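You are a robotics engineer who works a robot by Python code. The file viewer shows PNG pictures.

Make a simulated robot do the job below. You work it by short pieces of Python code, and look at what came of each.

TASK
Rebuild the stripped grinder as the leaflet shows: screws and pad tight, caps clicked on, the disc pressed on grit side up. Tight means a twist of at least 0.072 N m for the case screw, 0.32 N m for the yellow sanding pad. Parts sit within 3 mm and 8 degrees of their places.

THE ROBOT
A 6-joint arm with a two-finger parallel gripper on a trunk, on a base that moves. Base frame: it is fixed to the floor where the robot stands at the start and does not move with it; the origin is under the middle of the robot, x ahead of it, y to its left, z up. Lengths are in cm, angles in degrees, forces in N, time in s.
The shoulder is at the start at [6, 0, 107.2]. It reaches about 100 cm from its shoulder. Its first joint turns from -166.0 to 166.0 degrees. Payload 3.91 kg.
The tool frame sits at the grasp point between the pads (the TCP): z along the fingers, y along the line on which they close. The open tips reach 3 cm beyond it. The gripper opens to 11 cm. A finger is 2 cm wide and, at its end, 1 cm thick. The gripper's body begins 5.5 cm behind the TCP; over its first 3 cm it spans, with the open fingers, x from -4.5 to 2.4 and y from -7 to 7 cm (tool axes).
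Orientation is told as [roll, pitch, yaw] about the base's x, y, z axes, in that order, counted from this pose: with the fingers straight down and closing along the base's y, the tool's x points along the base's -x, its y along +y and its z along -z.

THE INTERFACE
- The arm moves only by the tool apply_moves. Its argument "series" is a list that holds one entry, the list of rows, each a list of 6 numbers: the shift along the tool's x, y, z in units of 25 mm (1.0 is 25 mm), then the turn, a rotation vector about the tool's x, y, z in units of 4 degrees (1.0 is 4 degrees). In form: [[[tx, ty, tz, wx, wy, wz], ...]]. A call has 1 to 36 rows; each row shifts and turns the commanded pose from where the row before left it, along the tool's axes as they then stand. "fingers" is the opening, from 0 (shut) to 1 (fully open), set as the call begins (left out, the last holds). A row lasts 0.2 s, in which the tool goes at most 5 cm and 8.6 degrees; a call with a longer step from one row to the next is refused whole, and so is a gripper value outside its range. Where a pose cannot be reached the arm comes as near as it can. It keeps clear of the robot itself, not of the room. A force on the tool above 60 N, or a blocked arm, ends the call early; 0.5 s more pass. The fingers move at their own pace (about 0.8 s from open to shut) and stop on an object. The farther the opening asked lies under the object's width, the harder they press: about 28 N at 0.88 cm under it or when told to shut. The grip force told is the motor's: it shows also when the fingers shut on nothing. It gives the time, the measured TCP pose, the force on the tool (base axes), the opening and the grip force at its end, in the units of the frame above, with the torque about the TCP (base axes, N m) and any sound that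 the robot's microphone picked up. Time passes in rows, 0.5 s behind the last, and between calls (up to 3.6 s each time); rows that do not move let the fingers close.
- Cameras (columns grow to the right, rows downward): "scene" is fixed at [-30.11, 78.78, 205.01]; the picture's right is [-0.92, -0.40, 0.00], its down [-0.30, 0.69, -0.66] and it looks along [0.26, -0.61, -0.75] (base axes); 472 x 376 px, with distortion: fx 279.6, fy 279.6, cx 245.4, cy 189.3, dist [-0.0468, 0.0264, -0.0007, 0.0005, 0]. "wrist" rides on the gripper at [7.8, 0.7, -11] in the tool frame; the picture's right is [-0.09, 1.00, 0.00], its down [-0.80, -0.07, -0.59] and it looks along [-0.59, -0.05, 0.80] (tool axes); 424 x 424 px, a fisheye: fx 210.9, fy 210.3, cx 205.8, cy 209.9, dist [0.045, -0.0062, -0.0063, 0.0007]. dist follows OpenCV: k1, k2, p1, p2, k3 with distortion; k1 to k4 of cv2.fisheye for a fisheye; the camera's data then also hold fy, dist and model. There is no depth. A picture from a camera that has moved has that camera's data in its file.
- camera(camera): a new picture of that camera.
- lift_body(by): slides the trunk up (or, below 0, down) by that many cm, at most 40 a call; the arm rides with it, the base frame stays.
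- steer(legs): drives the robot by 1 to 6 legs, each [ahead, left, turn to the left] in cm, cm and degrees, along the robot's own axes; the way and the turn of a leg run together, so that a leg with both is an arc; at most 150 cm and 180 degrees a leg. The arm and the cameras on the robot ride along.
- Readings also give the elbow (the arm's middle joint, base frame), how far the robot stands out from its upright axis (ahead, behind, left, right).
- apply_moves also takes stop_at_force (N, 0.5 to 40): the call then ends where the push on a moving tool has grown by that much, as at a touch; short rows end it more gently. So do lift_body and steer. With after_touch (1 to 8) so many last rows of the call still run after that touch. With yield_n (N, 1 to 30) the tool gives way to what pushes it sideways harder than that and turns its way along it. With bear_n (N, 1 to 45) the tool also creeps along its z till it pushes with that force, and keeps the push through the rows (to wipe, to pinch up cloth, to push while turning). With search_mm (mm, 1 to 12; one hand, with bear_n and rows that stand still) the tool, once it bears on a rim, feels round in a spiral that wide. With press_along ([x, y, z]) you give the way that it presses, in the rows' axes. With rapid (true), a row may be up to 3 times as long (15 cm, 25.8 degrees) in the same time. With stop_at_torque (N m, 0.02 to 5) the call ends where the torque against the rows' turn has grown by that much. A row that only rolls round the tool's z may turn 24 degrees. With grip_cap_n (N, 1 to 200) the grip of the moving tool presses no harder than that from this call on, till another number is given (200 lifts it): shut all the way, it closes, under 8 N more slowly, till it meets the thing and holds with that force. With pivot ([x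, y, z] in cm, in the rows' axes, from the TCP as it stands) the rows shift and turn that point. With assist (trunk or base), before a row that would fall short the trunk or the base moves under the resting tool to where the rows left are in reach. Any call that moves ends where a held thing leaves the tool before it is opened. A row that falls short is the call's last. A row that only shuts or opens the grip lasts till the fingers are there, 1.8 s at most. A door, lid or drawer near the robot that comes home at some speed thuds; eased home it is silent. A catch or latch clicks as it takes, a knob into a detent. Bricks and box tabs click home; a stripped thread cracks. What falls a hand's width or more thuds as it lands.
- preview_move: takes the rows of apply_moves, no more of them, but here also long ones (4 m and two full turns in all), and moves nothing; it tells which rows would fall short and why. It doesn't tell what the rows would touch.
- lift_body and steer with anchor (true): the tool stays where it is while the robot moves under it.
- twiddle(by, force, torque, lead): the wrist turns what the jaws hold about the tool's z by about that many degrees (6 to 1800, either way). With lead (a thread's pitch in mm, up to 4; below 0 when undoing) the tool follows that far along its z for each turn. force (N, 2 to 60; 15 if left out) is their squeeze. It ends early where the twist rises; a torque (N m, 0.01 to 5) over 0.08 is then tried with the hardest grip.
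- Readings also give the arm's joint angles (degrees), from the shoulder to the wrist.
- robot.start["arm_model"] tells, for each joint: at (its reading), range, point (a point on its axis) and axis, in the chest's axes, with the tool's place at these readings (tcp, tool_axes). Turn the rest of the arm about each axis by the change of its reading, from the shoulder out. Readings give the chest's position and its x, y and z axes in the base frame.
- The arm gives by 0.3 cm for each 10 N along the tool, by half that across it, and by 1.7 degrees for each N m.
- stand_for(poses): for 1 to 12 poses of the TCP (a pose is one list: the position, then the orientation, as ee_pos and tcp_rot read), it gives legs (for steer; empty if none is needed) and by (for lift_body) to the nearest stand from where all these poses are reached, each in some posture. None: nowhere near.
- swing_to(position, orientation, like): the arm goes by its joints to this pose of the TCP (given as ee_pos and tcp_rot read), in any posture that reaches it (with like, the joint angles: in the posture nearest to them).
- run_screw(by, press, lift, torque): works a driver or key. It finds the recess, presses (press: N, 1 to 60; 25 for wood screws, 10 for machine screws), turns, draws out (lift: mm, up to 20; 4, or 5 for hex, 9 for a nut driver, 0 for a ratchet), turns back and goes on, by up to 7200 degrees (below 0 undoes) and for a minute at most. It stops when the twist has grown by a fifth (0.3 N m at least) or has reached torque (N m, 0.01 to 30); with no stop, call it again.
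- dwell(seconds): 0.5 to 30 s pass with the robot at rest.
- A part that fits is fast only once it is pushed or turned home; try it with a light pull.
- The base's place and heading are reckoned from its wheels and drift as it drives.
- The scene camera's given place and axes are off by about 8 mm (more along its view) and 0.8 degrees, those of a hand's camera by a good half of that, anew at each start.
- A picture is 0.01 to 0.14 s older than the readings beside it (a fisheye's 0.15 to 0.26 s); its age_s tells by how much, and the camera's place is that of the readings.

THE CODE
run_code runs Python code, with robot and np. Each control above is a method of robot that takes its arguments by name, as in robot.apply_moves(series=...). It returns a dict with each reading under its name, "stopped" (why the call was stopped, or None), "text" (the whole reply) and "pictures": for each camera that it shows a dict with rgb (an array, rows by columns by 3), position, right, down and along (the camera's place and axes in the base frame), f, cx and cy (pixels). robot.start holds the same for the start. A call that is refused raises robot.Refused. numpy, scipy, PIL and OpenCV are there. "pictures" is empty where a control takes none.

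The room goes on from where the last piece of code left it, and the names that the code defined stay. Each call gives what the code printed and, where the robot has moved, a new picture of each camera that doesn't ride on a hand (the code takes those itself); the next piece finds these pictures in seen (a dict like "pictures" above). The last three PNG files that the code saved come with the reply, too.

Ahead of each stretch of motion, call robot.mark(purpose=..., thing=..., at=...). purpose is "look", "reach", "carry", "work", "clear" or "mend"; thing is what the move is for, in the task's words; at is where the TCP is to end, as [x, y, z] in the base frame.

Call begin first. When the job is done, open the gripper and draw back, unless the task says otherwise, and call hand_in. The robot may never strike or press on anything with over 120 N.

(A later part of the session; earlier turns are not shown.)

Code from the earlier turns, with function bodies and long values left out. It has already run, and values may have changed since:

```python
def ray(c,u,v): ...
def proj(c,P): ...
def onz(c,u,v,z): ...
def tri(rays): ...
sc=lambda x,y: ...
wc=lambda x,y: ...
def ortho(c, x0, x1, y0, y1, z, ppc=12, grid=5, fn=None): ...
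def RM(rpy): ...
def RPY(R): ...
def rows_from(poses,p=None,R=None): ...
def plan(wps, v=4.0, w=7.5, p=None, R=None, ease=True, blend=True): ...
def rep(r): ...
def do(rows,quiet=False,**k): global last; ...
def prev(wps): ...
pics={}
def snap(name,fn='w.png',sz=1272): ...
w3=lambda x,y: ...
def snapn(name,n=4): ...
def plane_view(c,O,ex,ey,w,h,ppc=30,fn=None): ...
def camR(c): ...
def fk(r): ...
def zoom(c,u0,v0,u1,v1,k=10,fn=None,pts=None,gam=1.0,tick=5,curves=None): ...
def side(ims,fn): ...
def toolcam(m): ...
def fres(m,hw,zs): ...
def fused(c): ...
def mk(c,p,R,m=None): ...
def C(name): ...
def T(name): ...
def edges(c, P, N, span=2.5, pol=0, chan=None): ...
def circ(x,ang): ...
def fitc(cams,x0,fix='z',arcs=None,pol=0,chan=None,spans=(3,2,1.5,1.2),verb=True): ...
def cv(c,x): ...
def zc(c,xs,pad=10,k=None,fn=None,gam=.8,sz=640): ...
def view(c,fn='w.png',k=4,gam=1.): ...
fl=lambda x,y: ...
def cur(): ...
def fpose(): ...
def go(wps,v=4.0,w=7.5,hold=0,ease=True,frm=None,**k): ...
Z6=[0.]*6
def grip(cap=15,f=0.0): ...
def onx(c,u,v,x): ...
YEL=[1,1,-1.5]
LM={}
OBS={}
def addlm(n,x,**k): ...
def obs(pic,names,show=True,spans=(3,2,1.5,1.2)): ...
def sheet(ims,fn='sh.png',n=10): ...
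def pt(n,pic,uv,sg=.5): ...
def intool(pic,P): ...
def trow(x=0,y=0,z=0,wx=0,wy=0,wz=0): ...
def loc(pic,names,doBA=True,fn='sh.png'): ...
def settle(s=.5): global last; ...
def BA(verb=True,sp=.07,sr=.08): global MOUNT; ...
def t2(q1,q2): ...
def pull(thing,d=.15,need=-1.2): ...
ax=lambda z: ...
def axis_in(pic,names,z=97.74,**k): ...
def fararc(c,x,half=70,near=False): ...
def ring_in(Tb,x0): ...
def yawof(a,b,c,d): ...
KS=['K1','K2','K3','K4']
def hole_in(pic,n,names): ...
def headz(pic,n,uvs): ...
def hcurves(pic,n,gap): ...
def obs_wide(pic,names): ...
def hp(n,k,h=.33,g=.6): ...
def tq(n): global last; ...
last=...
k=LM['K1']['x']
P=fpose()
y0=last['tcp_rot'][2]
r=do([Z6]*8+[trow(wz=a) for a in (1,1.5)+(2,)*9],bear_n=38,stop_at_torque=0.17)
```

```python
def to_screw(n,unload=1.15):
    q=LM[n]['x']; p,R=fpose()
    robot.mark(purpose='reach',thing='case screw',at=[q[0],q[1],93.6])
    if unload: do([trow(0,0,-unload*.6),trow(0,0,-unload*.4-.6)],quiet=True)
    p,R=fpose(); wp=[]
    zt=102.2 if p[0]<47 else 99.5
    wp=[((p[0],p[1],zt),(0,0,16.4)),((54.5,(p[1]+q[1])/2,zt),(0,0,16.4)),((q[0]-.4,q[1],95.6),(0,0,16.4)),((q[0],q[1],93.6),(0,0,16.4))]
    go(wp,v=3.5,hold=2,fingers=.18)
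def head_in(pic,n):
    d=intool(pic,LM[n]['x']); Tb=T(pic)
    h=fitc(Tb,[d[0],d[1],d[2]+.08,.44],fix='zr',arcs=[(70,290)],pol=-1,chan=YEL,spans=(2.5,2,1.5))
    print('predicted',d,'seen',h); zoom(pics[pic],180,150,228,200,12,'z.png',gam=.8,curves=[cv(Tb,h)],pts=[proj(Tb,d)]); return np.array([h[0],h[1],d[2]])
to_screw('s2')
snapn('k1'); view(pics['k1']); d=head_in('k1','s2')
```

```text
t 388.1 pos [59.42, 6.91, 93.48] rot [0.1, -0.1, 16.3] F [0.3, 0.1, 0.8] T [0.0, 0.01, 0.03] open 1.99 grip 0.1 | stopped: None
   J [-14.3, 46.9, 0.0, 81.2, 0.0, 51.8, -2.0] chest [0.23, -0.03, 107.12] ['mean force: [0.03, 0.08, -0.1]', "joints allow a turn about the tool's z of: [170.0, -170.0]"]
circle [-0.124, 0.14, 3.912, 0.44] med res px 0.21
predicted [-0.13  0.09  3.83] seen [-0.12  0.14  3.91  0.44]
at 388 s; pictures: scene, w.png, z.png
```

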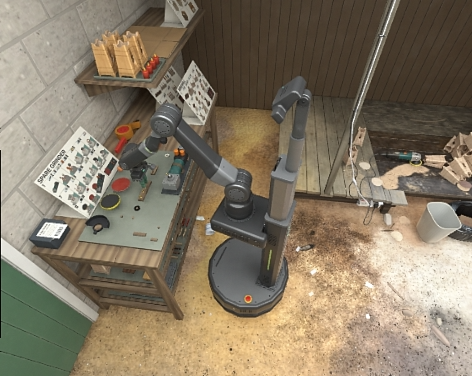

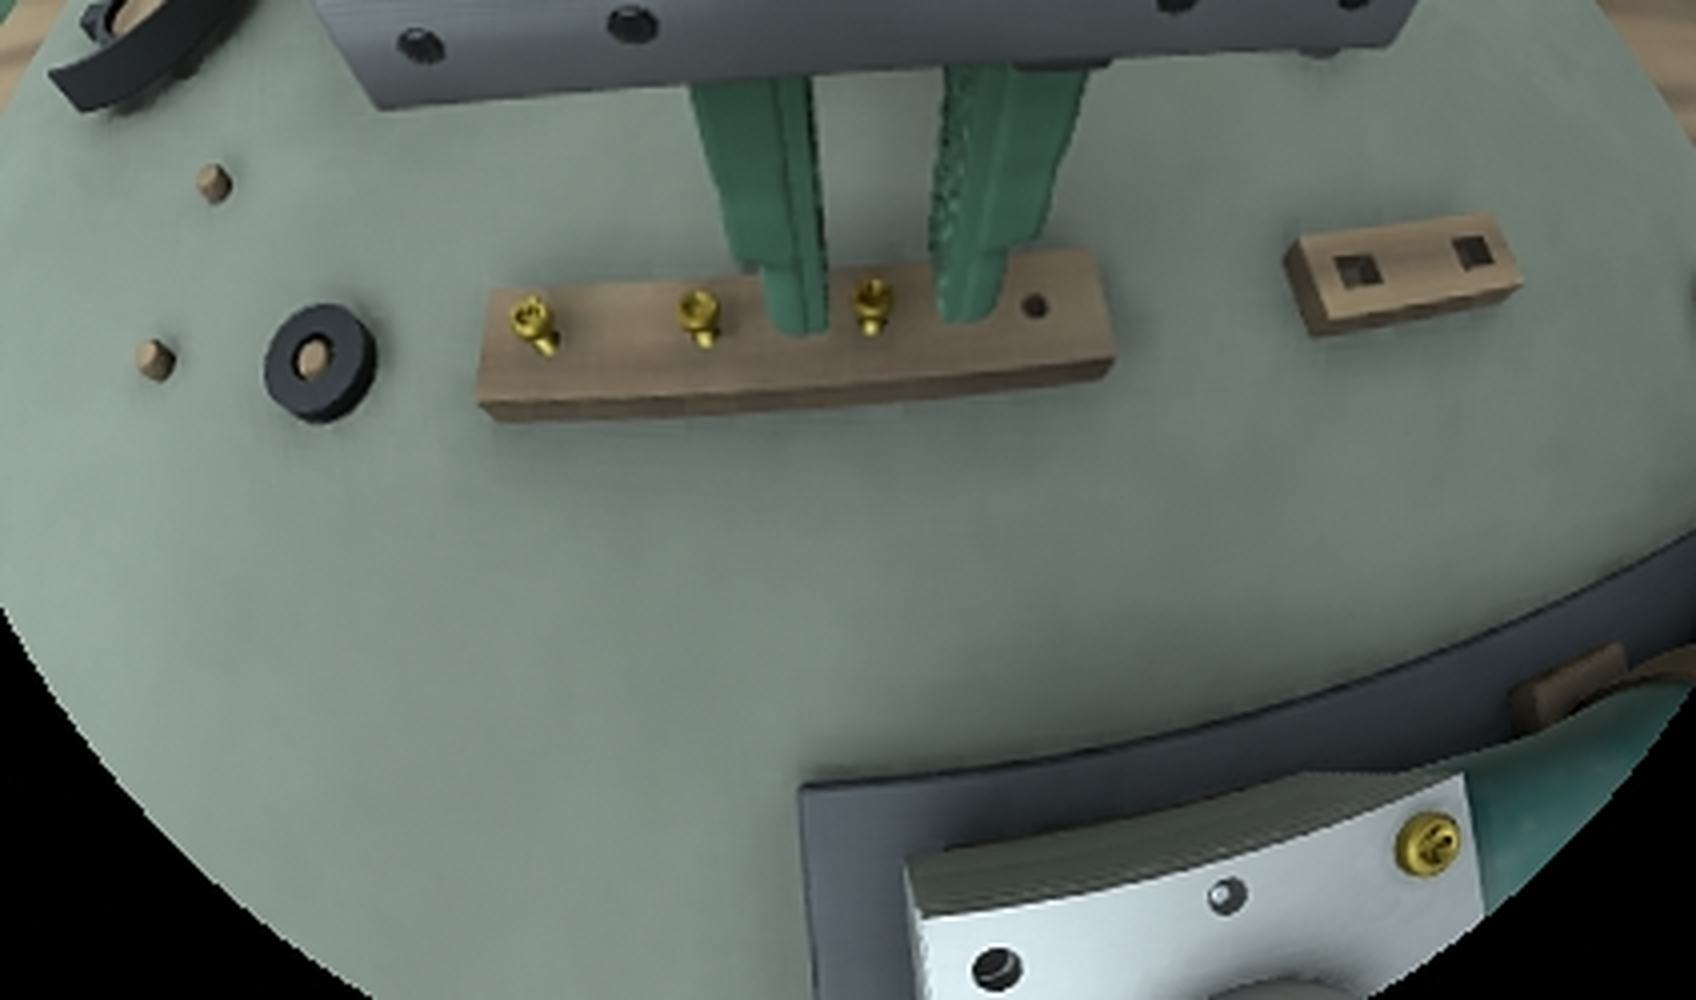

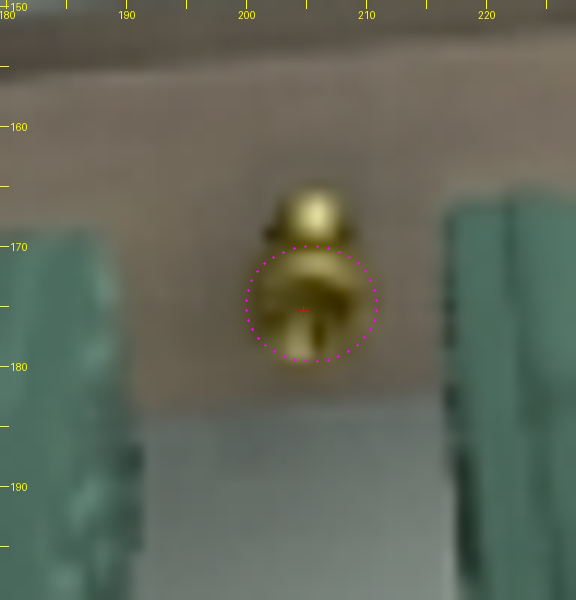

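```python
def pick_screw(pic,d,tag):
    dz=C(pic)['pose'][0][2]-92.1
    r=do([trow(d[0]*.8-.03,(d[1]+.04)*.8,dz*.4),trow(0,0,dz*.35),trow(0,0,dz*.25),Z6],quiet=True)
    r=grip(20); return r['opening']>.7
def carry_screw(n,via):
    k=LM[n]['x']; p=cur()[0]
    robot.mark(purpose='carry',thing='case screw',at=[k[0],k[1],99.5])
    go([((p[0],p[1],95),(0,0,16.4))]+[(v,(0,0,16.4)) for v in via]+[((k[0],k[1],100.5),(0,0,16.4)),((k[0],k[1],99.55),(0,0,16.4))],v=3.2,hold=2)
def tip_in(pic):
    Tb=T(pic)
    t=fitc(Tb,[0,-.05,5.0,.21],fix='zr',arcs=[(-70,70)],pol=-1,chan=YEL,spans=(2.5,1.5,1.2),verb=False)
    h=fitc(Tb,[0,-.05,2.7,.44],fix='zr',arcs=[(130,230)],pol=-1,chan=YEL,spans=(2.5,1.5,1.2),verb=False)
    print('tip',t,'head',h); return t,h
print('reference screw 1:'); tip_in('j3'); tip_in('j5')
if pick_screw('k1',d,'k'):
    carry_screw('K4',[(53,6.5,100.5),(46,4.6,101)])
    snapn('k2'); view(pics['k2']); t,h=tip_in('k2')
    zoom(pics['k2'],185,150,225,192,18,'z.png',gam=.8,curves=[cv(T('k2'),t),cv(T('k2'),h)])
```

```text
reference screw 1:
tip [-0.06 -0.01  5.    0.21] head [-0.03  0.14  2.7   0.44]
tip [-0.05 -0.06  5.    0.21] head [-0.02  0.12  2.7   0.44]
t 390.1 pos [59.52, 6.99, 92.17] rot [0.0, 0.0, 16.3] F [0.2, -1.5, 2.0] T [-0.05, 0.0, 0.02] open 0.81 grip 22.1 | stopped: None
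   J [-14.4, 48.3, 0.0, 81.1, -0.1, 50.5, -1.9] chest [0.23, -0.03, 107.12] ['mean force: [-0.27, 0.12, 1.07]', "joints allow a turn about the tool's z of: [170.0, -170.0]"]
t 392.4 pos [43.22, 1.77, 99.67] rot [0.1, 0.0, 16.3] F [-0.2, 0.4, 0.3] T [0.0, 0.01, 0.02] open 0.81 grip 21.0 | stopped: None
   J [-12.7, 25.1, 0.0, 107.8, 0.0, 47.1, -3.6] chest [0.16, -0.05, 107.12] ['mean force: [-0.08, 0.29, 0.01]', "joints allow a turn about the tool's z of: [170.0, -160.0]"]
tip [-0.19  0.06  5.    0.21] head [-0.03 -0.37  2.7   0.44]
at 392 s; pictures: scene, w.png, z.png
```

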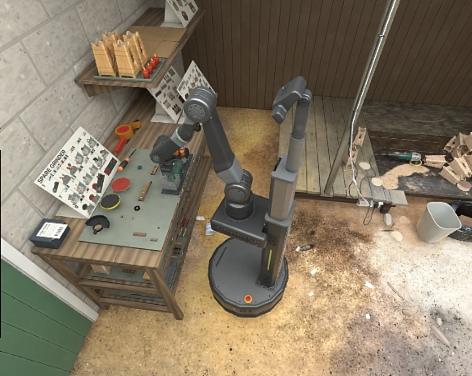

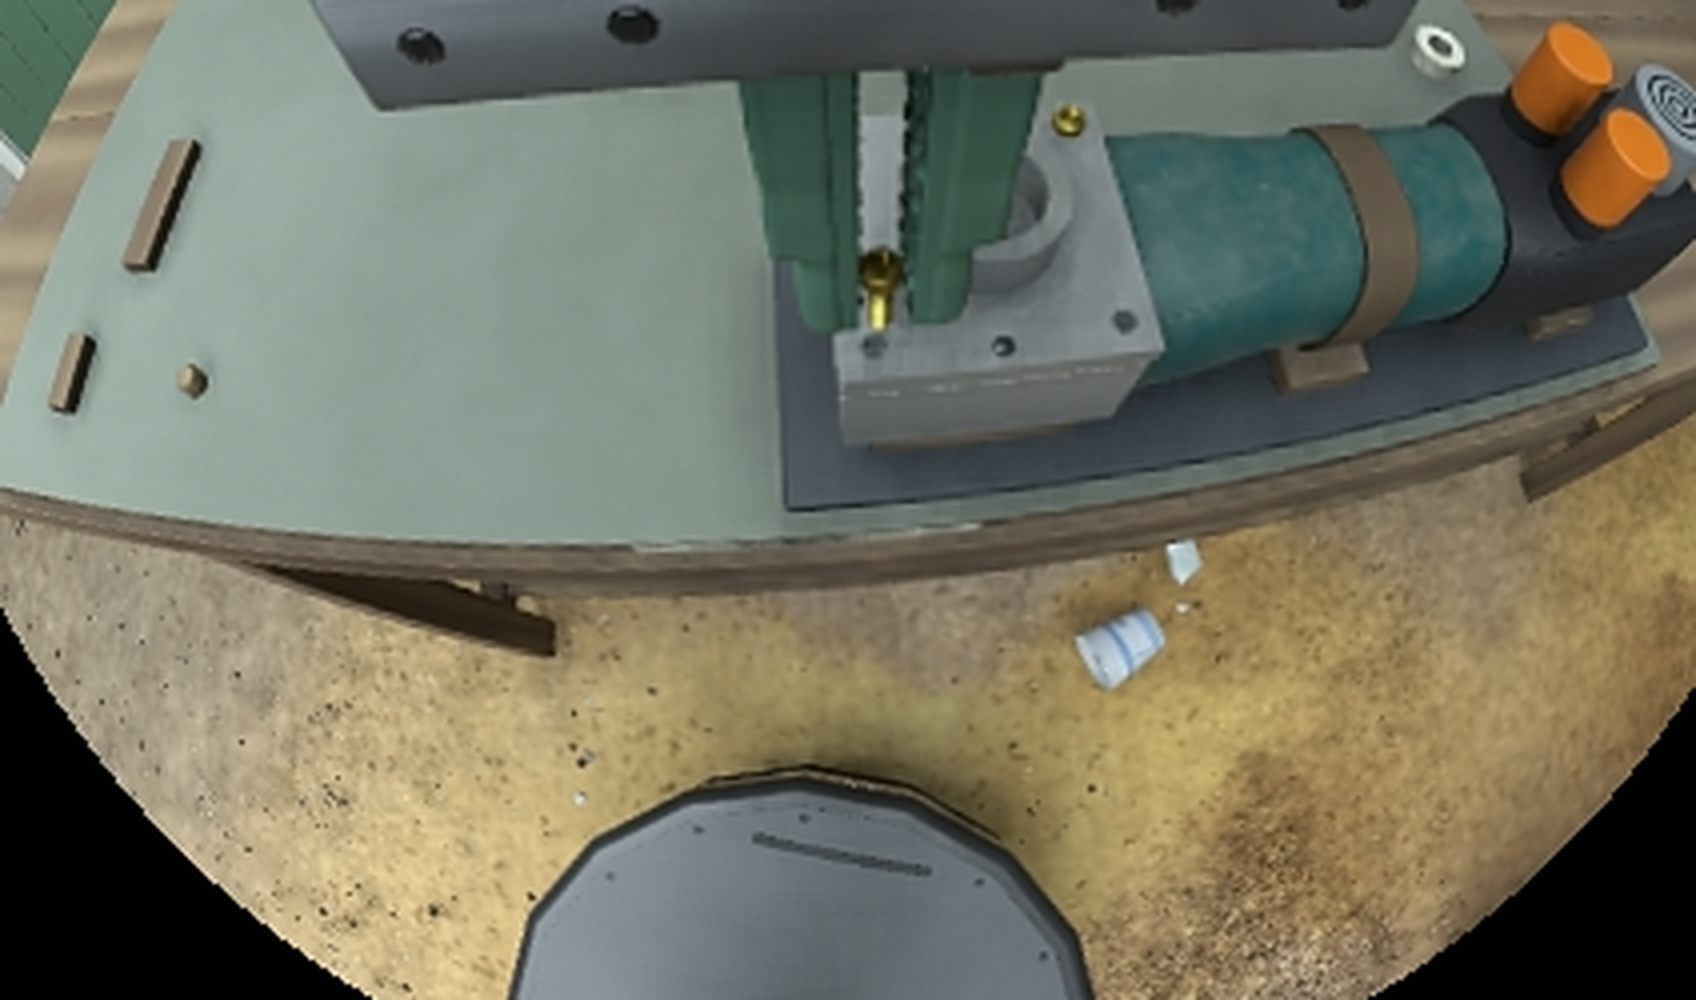

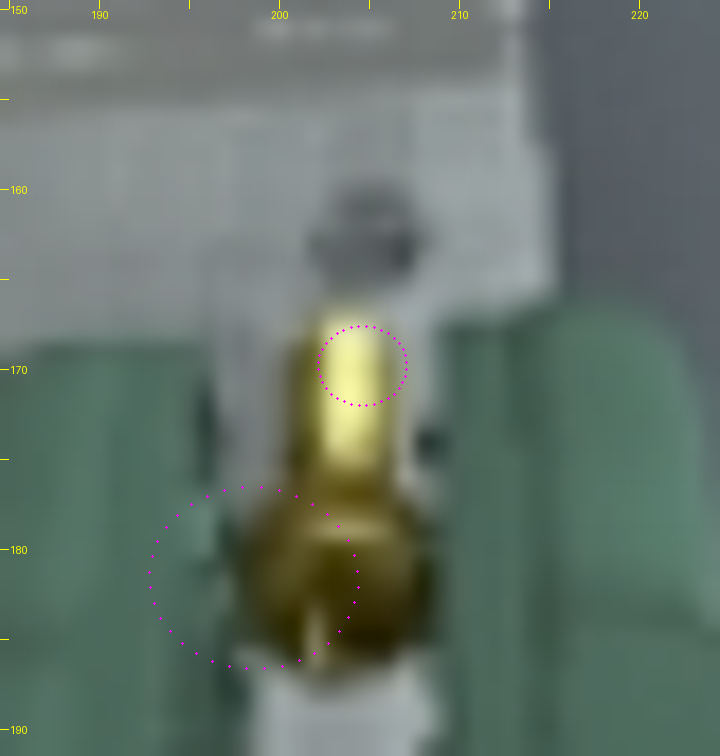

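```python
tip=onz(T('k2'),203.4,168.8,5.0); print(tip)
d=hole_in('k2','K4',['K3','K4','spacer','capN','capF'])
e=d-tip; print(e)
def approach(e,tag,n,names,gap=.28):
    r=do([trow(e[0]*.8,e[1]*.85,max(e[2]-gap,0)),Z6,Z6],quiet=True)
    snapn(tag); d=hole_in(tag,n,names)
    zoom(pics[tag],185,150,225,192,18,'z.png',gam=.8,curves=[cv(T(tag),[*d,.28])],pts=[proj(T(tag),[tip[0],tip[1],d[2]])])
    print('left',d-tip); return d-tip
e=approach(e,'k3','K4',['K3','spacer','capN','capF'])
```

```text
[-0.08 -0.04  5.  ]
mount [-0.09  0.19 -0.32  0.09 -0.35  0.12] rms 0.46
k2 pose [43.33  1.73 99.65] [ 0.1   0.02 16.24] {'K3': 0.3, 'K4': 0.1, 'spacer': 0.1, 'capN': 0.1, 'capF': 0.2}
K4 in tool [0.07 0.09 5.88]
[0.15 0.13 0.88]
mount [-0.09  0.19 -0.32  0.09 -0.35  0.12] rms 0.46
k3 pose [43.28  1.82 99.04] [ 0.06  0.01 16.24] {'K3': 0.3, 'spacer': 0.1, 'capN': 0.2, 'capF': 0.1}
K4 in tool [0.05 0.01 5.31]
left [0.13 0.05 0.31]
at 393 s; pictures: scene, sh.png, z.png
```

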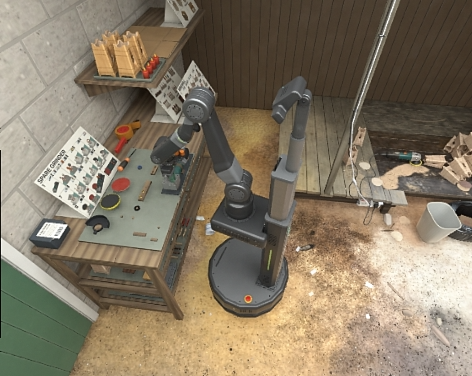

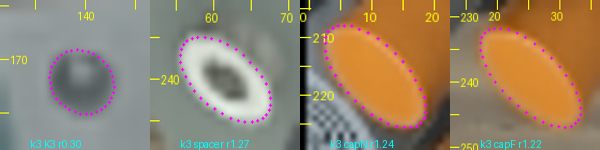

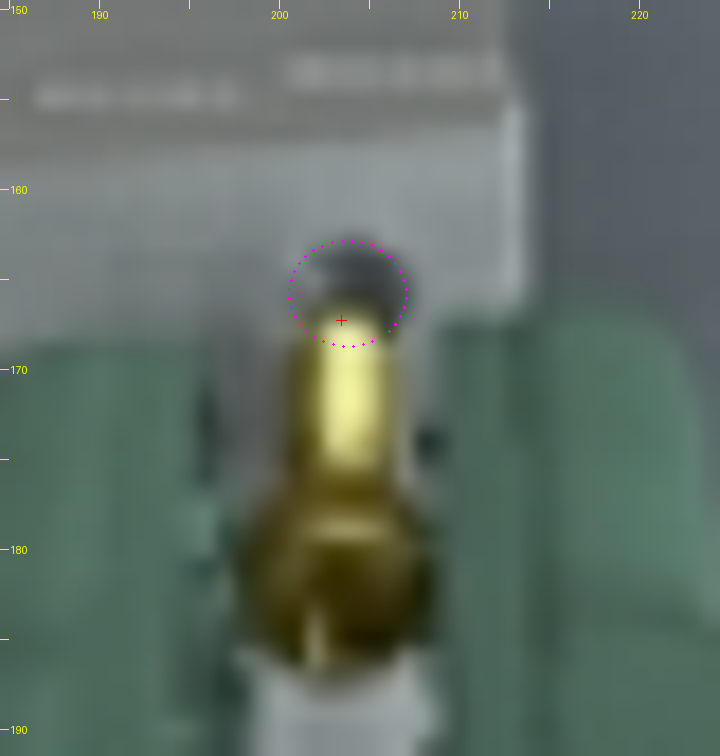

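```python
e=approach(e,'k4','K4',['K3','spacer','capN','capF'],gap=.2)
```

```text
mount [-0.08  0.19 -0.32  0.1  -0.37  0.12] rms 0.47
k4 pose [43.09  1.83 98.88] [ 0.02  0.01 16.25] {'K3': 0.3, 'spacer': 0.1, 'capN': 0.2, 'capF': 0.2}
K4 in tool [-0.12 -0.04  5.18]
left [-0.04 -0.01  0.18]
at 394 s; pictures: scene, sh.png, z.png
```

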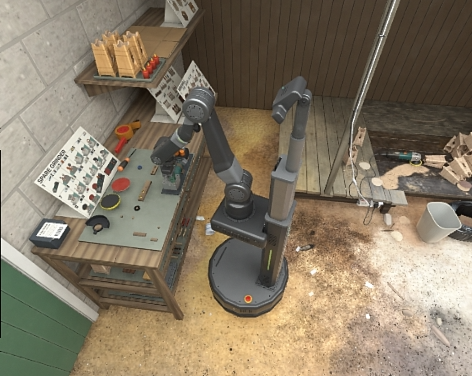

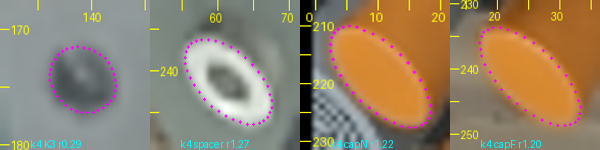

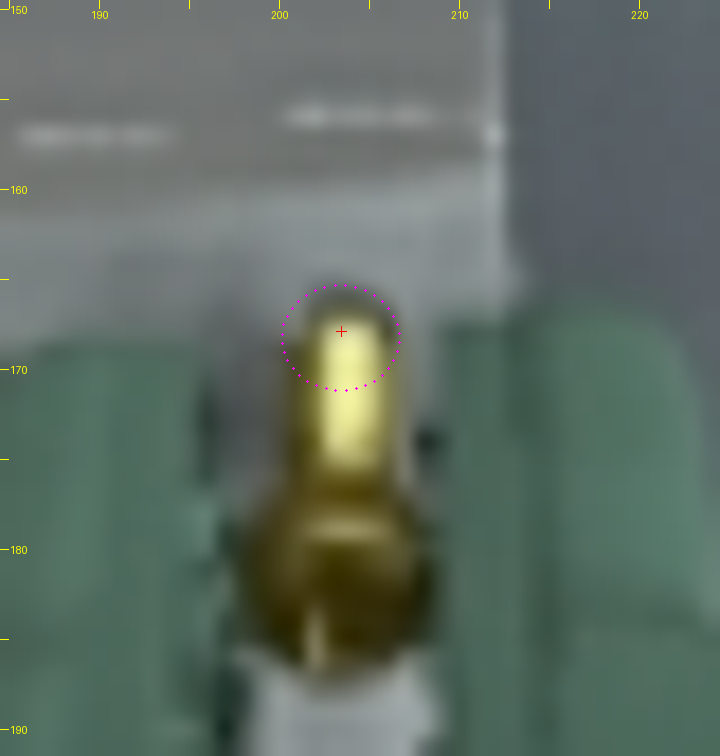

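```python
def feed(n):
    k=LM[n]['x']; robot.mark(purpose='carry',thing='case screw',at=[k[0],k[1],96.97])
    r=do([trow(0,0,.15)]*3+[trow(0,0,.25)]*5+[trow(0,0,.1)]*6,stop_at_force=2.5); return r['ee_pos'][2]<97.3
def rundown(n,by=1800):
    global last
    k=LM[n]['x']; robot.mark(purpose='work',thing='case screw',at=[k[0],k[1],96.97])
    last=robot.twiddle(by=by,force=24,torque=0.06,lead=0.15); rep(last)
if feed('K4'):
    rundown('K4')
snapn('k5'); view(pics['k5'])
zoom(pics['k5'],185,160,225,198,18,'z.png',gam=.8,curves=hcurves('k5','K4',0))
```

```text
t 396.1 pos [42.89, 1.78, 97.35] rot [0.1, 0.0, 16.3] F [0.4, 0.1, -0.3] T [0.02, -0.01, 0.02] open 0.81 grip 20.9 | stopped: stopped in row 9: the force on the tool changed by as much as was asked; the commanded pose now lies on the row's line, as far along as the tool got
   J [-12.9, 27.6, 0.0, 109.4, 0.0, 42.9, -3.5] chest [0.16, -0.04, 107.12] ["joints allow a turn about the tool's z of: [170.0, -170.0]", "stopped in row 9: the force on the tool changed by as much as was asked; the commanded pose now lies on the row's line, as far along as the tool got"]
at 396 s; pictures: scene, w.png, z.png
```

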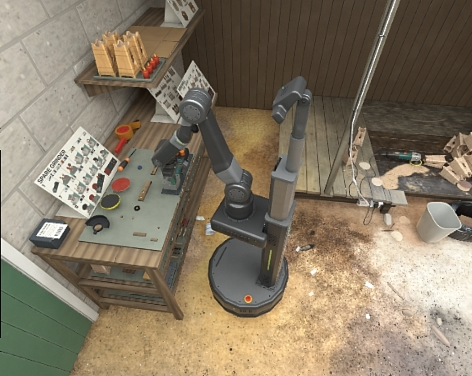

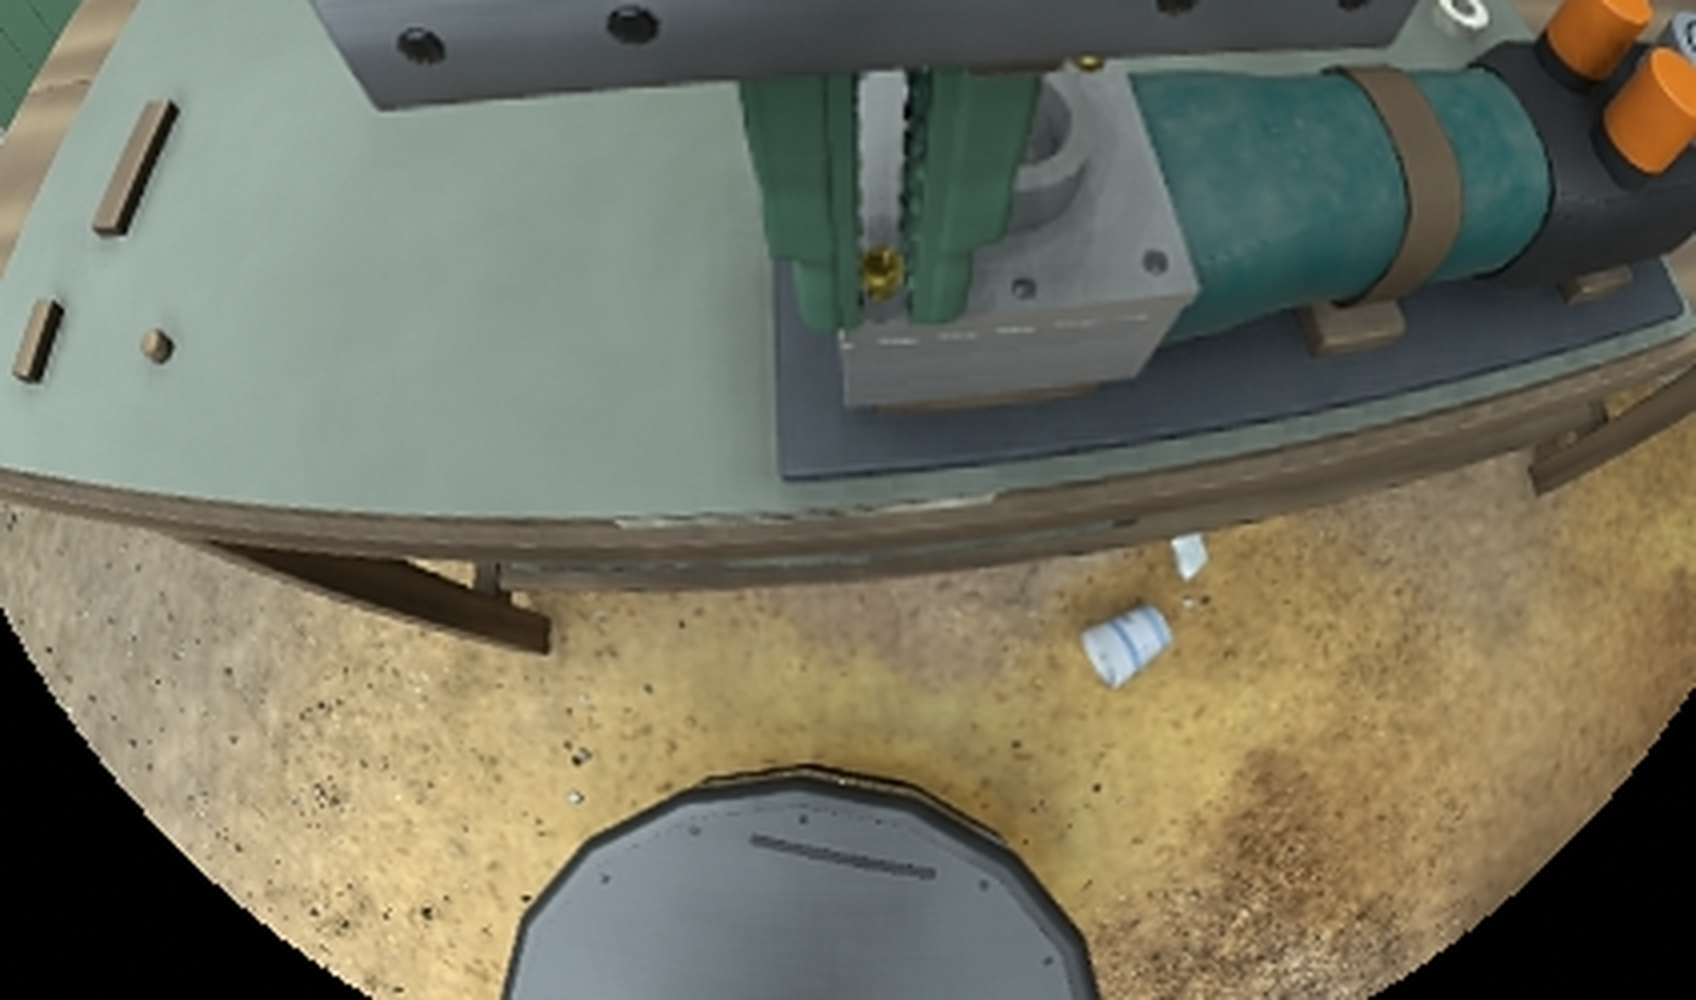

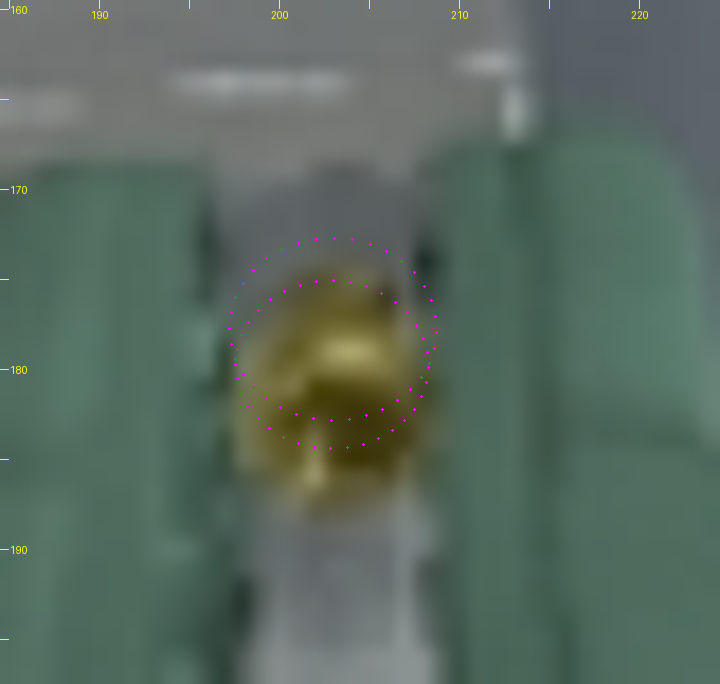

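```python
d=hole_in('k5','K4',['K3','capN']); e=d-tip; print(e)
r=do([trow(e[0]*.85-.03,e[1]*.8,0)]+[trow(0,0,.1)]*6,stop_at_force=3)
snapn('k6'); d=hole_in('k6','K4',['K3','capN'])
zoom(pics['k6'],185,160,225,198,18,'z.png',gam=.8,curves=hcurves('k6','K4',0))
```

```text
mount [-0.08  0.19 -0.32  0.11 -0.37  0.12] rms 0.47
k5 pose [43.02  1.81 97.34] [ 0.09  0.02 16.26] {'K3': 0.1, 'capN': 0.1}
K4 in tool [-0.19 -0.05  3.65]
[-0.11 -0.01 -1.35]
t 397.9 pos [43.13, 1.81, 97.12] rot [-0.1, 0.2, 16.3] F [-0.6, 0.9, -1.1] T [-0.01, -0.01, 0.0] open 0.82 grip 16.8 | stopped: stopped in row 6: the force on the tool changed by as much as was asked; the commanded pose now lies on the row's line, as far along as the tool got
   J [-12.9, 28.0, 0.0, 109.4, 0.1, 42.5, -3.4] chest [0.17, -0.04, 107.11] ["joints allow a turn about the tool's z of: [170.0, -170.0]", "stopped in row 6: the force on the tool changed by as much as was asked; the commanded pose now lies on the row's line, as far along as the tool got"]
mount [-0.08  0.19 -0.32  0.1  -0.38  0.12] rms 0.47
k6 pose [43.11  1.88 97.04] [ 0.02  0.13 16.14] {'K3': 0.3, 'capN': 0.4}
K4 in tool [-0.1  -0.08  3.37]
at 398 s; pictures: scene, sh.png, z.png
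```

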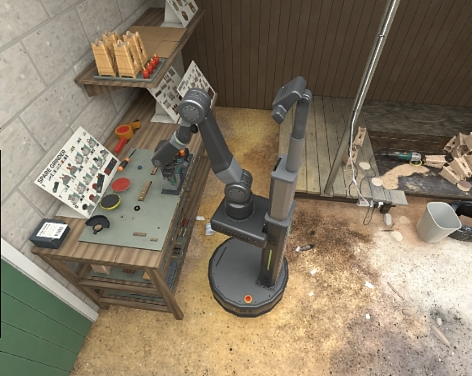

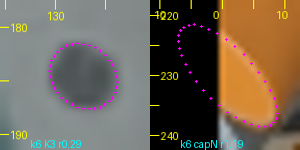

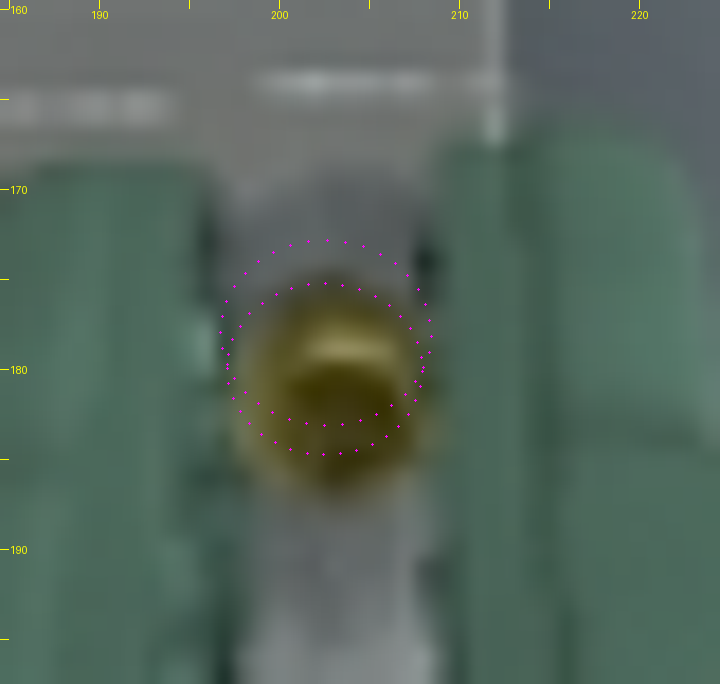

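```python
OBS['k6'].pop('capN')
def rundown(n,by=1800,lead=.25):
    global last
    k=LM[n]['x']; robot.mark(purpose='work',thing='case screw',at=[k[0],k[1],96.97])
    last=robot.twiddle(by=by,force=24,torque=0.07,lead=lead); rep(last)
rundown('K4')
snapn('k7'); view(pics['k7'])
zoom(pics['k7'],185,160,225,198,18,'z.png',gam=.8,curves=hcurves('k7','K4',0))
```

```text
t 464.4 pos [43.2, 1.87, 97.11] rot [-0.3, -0.1, -134.7] F [0.1, 0.1, -0.1] T [0.0, 0.02, 0.01] open 1.49 grip 0.1 | stopped: None
   J [-12.9, 28.2, 0.0, 109.1, 0.3, 42.9, 147.3] chest [0.16, -0.05, 107.12] ['mean force: [0.09, 0.12, -0.44]', 'fingers rolled: 1230.0', 'strokes: 8']
at 464 s; pictures: scene, w.png, z.png
```

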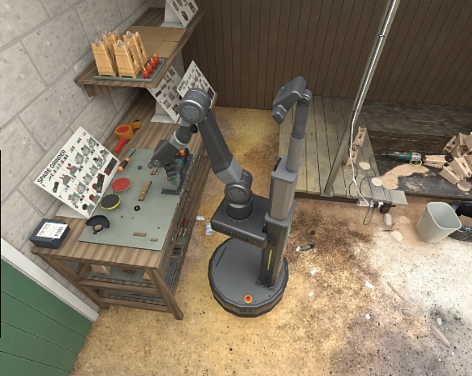

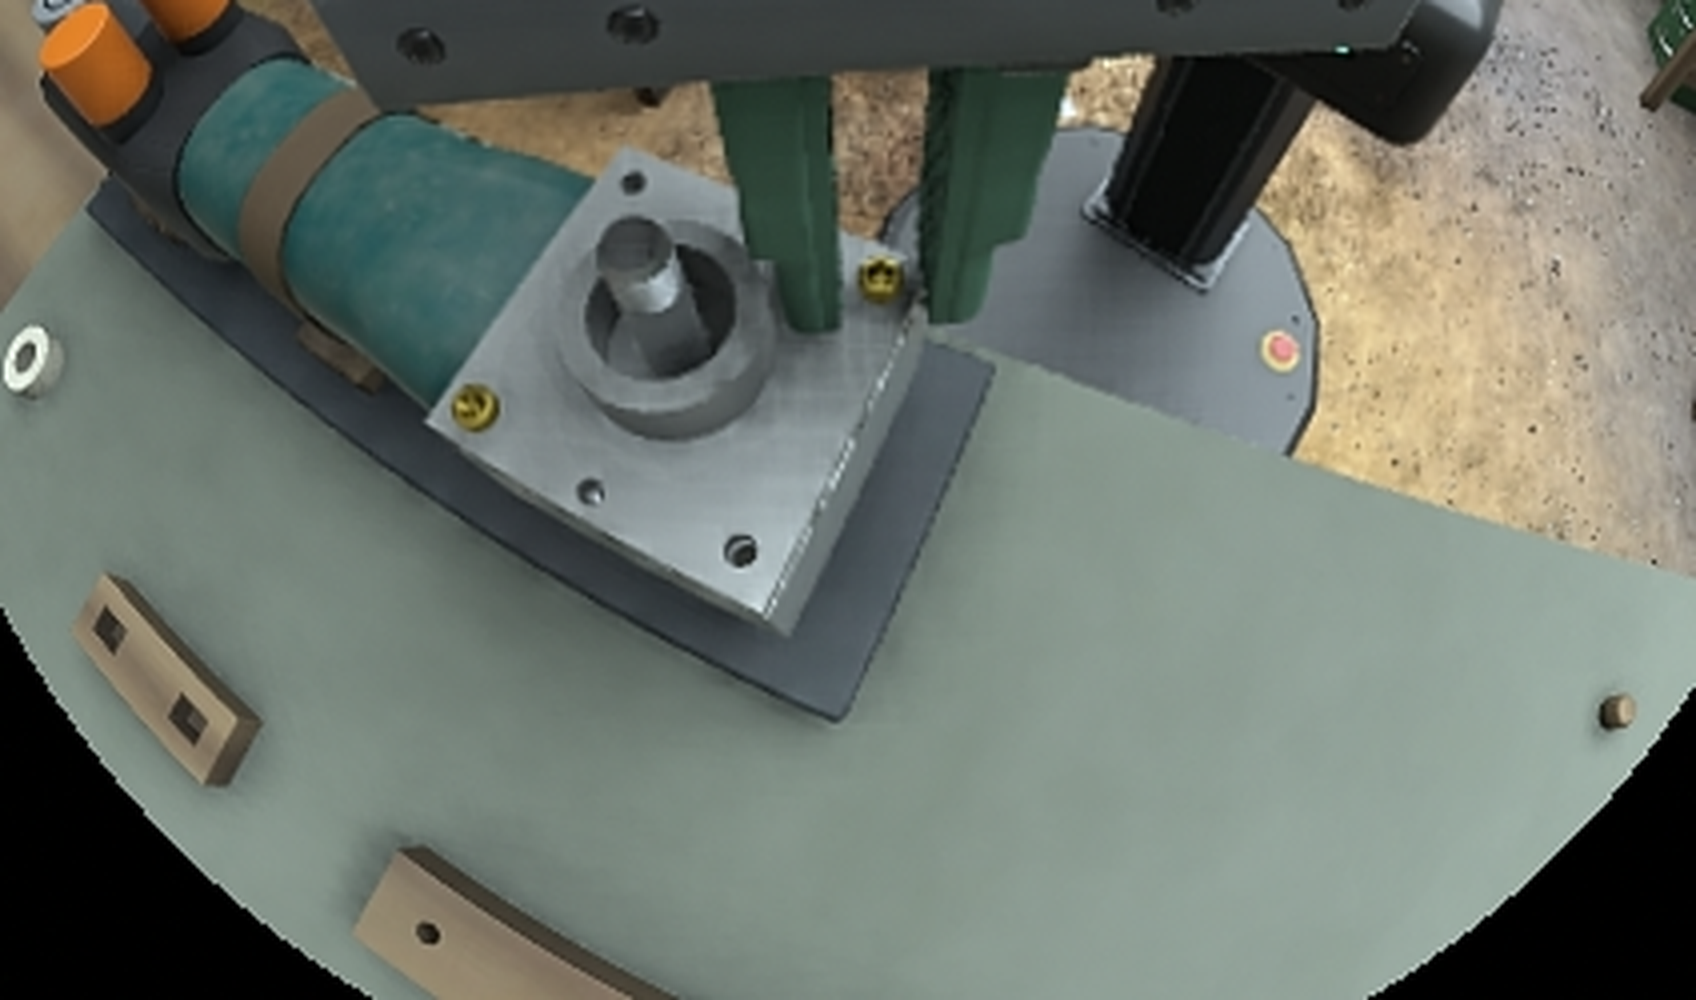

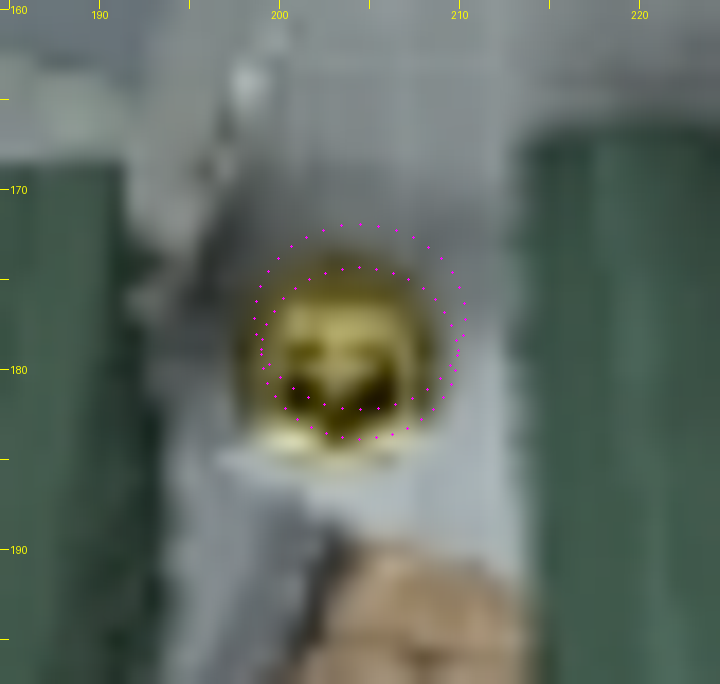

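```python
rundown('K4',by=720,lead=.3)
snapn('k8'); view(pics['k8'])
```

```text
t 523.8 pos [43.04, 1.95, 97.17] rot [-0.9, 0.4, -160.2] F [-0.2, -0.5, -0.4] T [0.0, -0.01, -0.01] open 1.56 grip 0.1 | stopped: None
   J [-12.5, 27.7, 0.0, 109.2, 1.4, 42.7, 171.6] chest [0.16, -0.05, 107.12] ['mean force: [0.32, 0.0, -0.05]', 'fingers rolled: 720.0', 'strokes: 8']
at 524 s; pictures: scene, w.png
```

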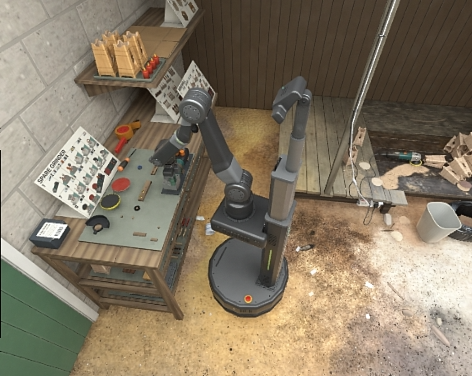

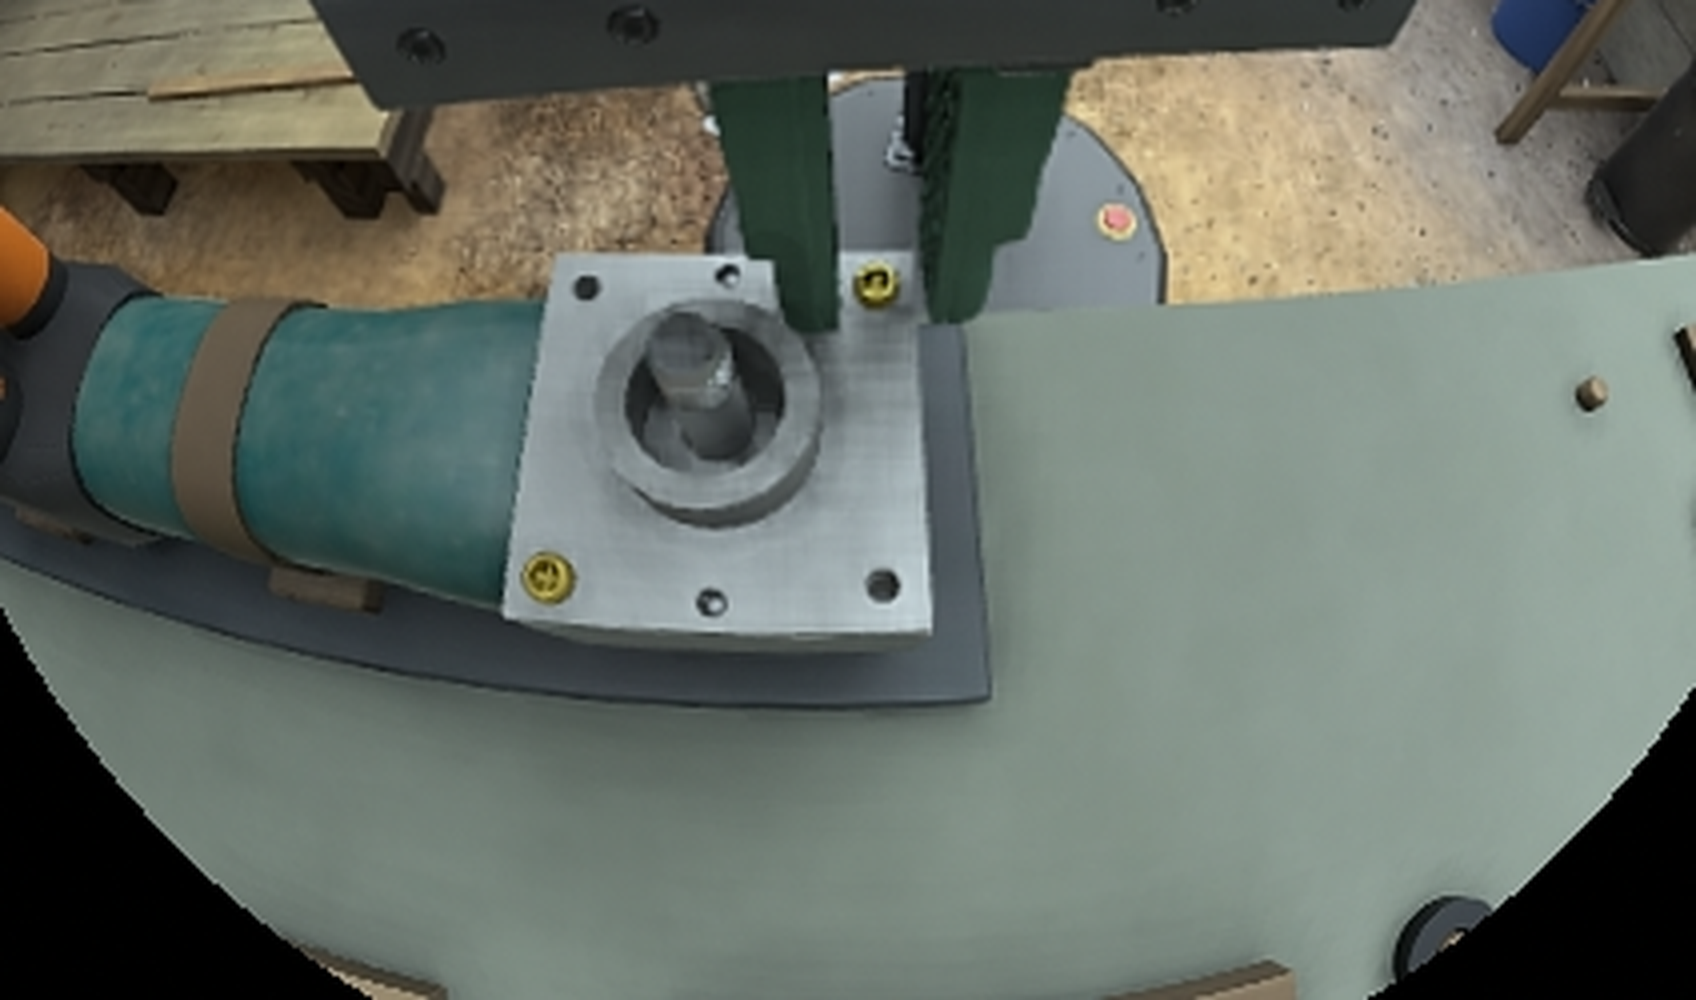

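```python
obs_wide('k7',['K2','K3']); obs('k7',['K2','K3','spacer','capN']); obs_wide('k8',['K2','K3']); d=hole_in('k8','K4',['K2','K3'])
side([zoom(pics['k7'],190,165,218,192,18,gam=.8,curves=hcurves('k7','K4',0)),zoom(pics['k8'],190,165,218,192,18,gam=.8,curves=hcurves('k8','K4',0)),zoom(pics['k8'],272,92,300,119,18,gam=.8,curves=hcurves('k8','K1',0))],'z.png')
print(intool('k7',LM['K4']['x']))
```

```text
mount [-0.07  0.2  -0.35  0.12 -0.35  0.12] rms 0.47
k8 pose [43.22  1.91 97.17] [  -0.84    0.42 -160.16] {'K2': 0.0, 'K3': 0.1}
K4 in tool [-0.09  0.13  3.41]
[-0.11  0.02  3.24]
at 524 s; pictures: sh.png, z.png
```

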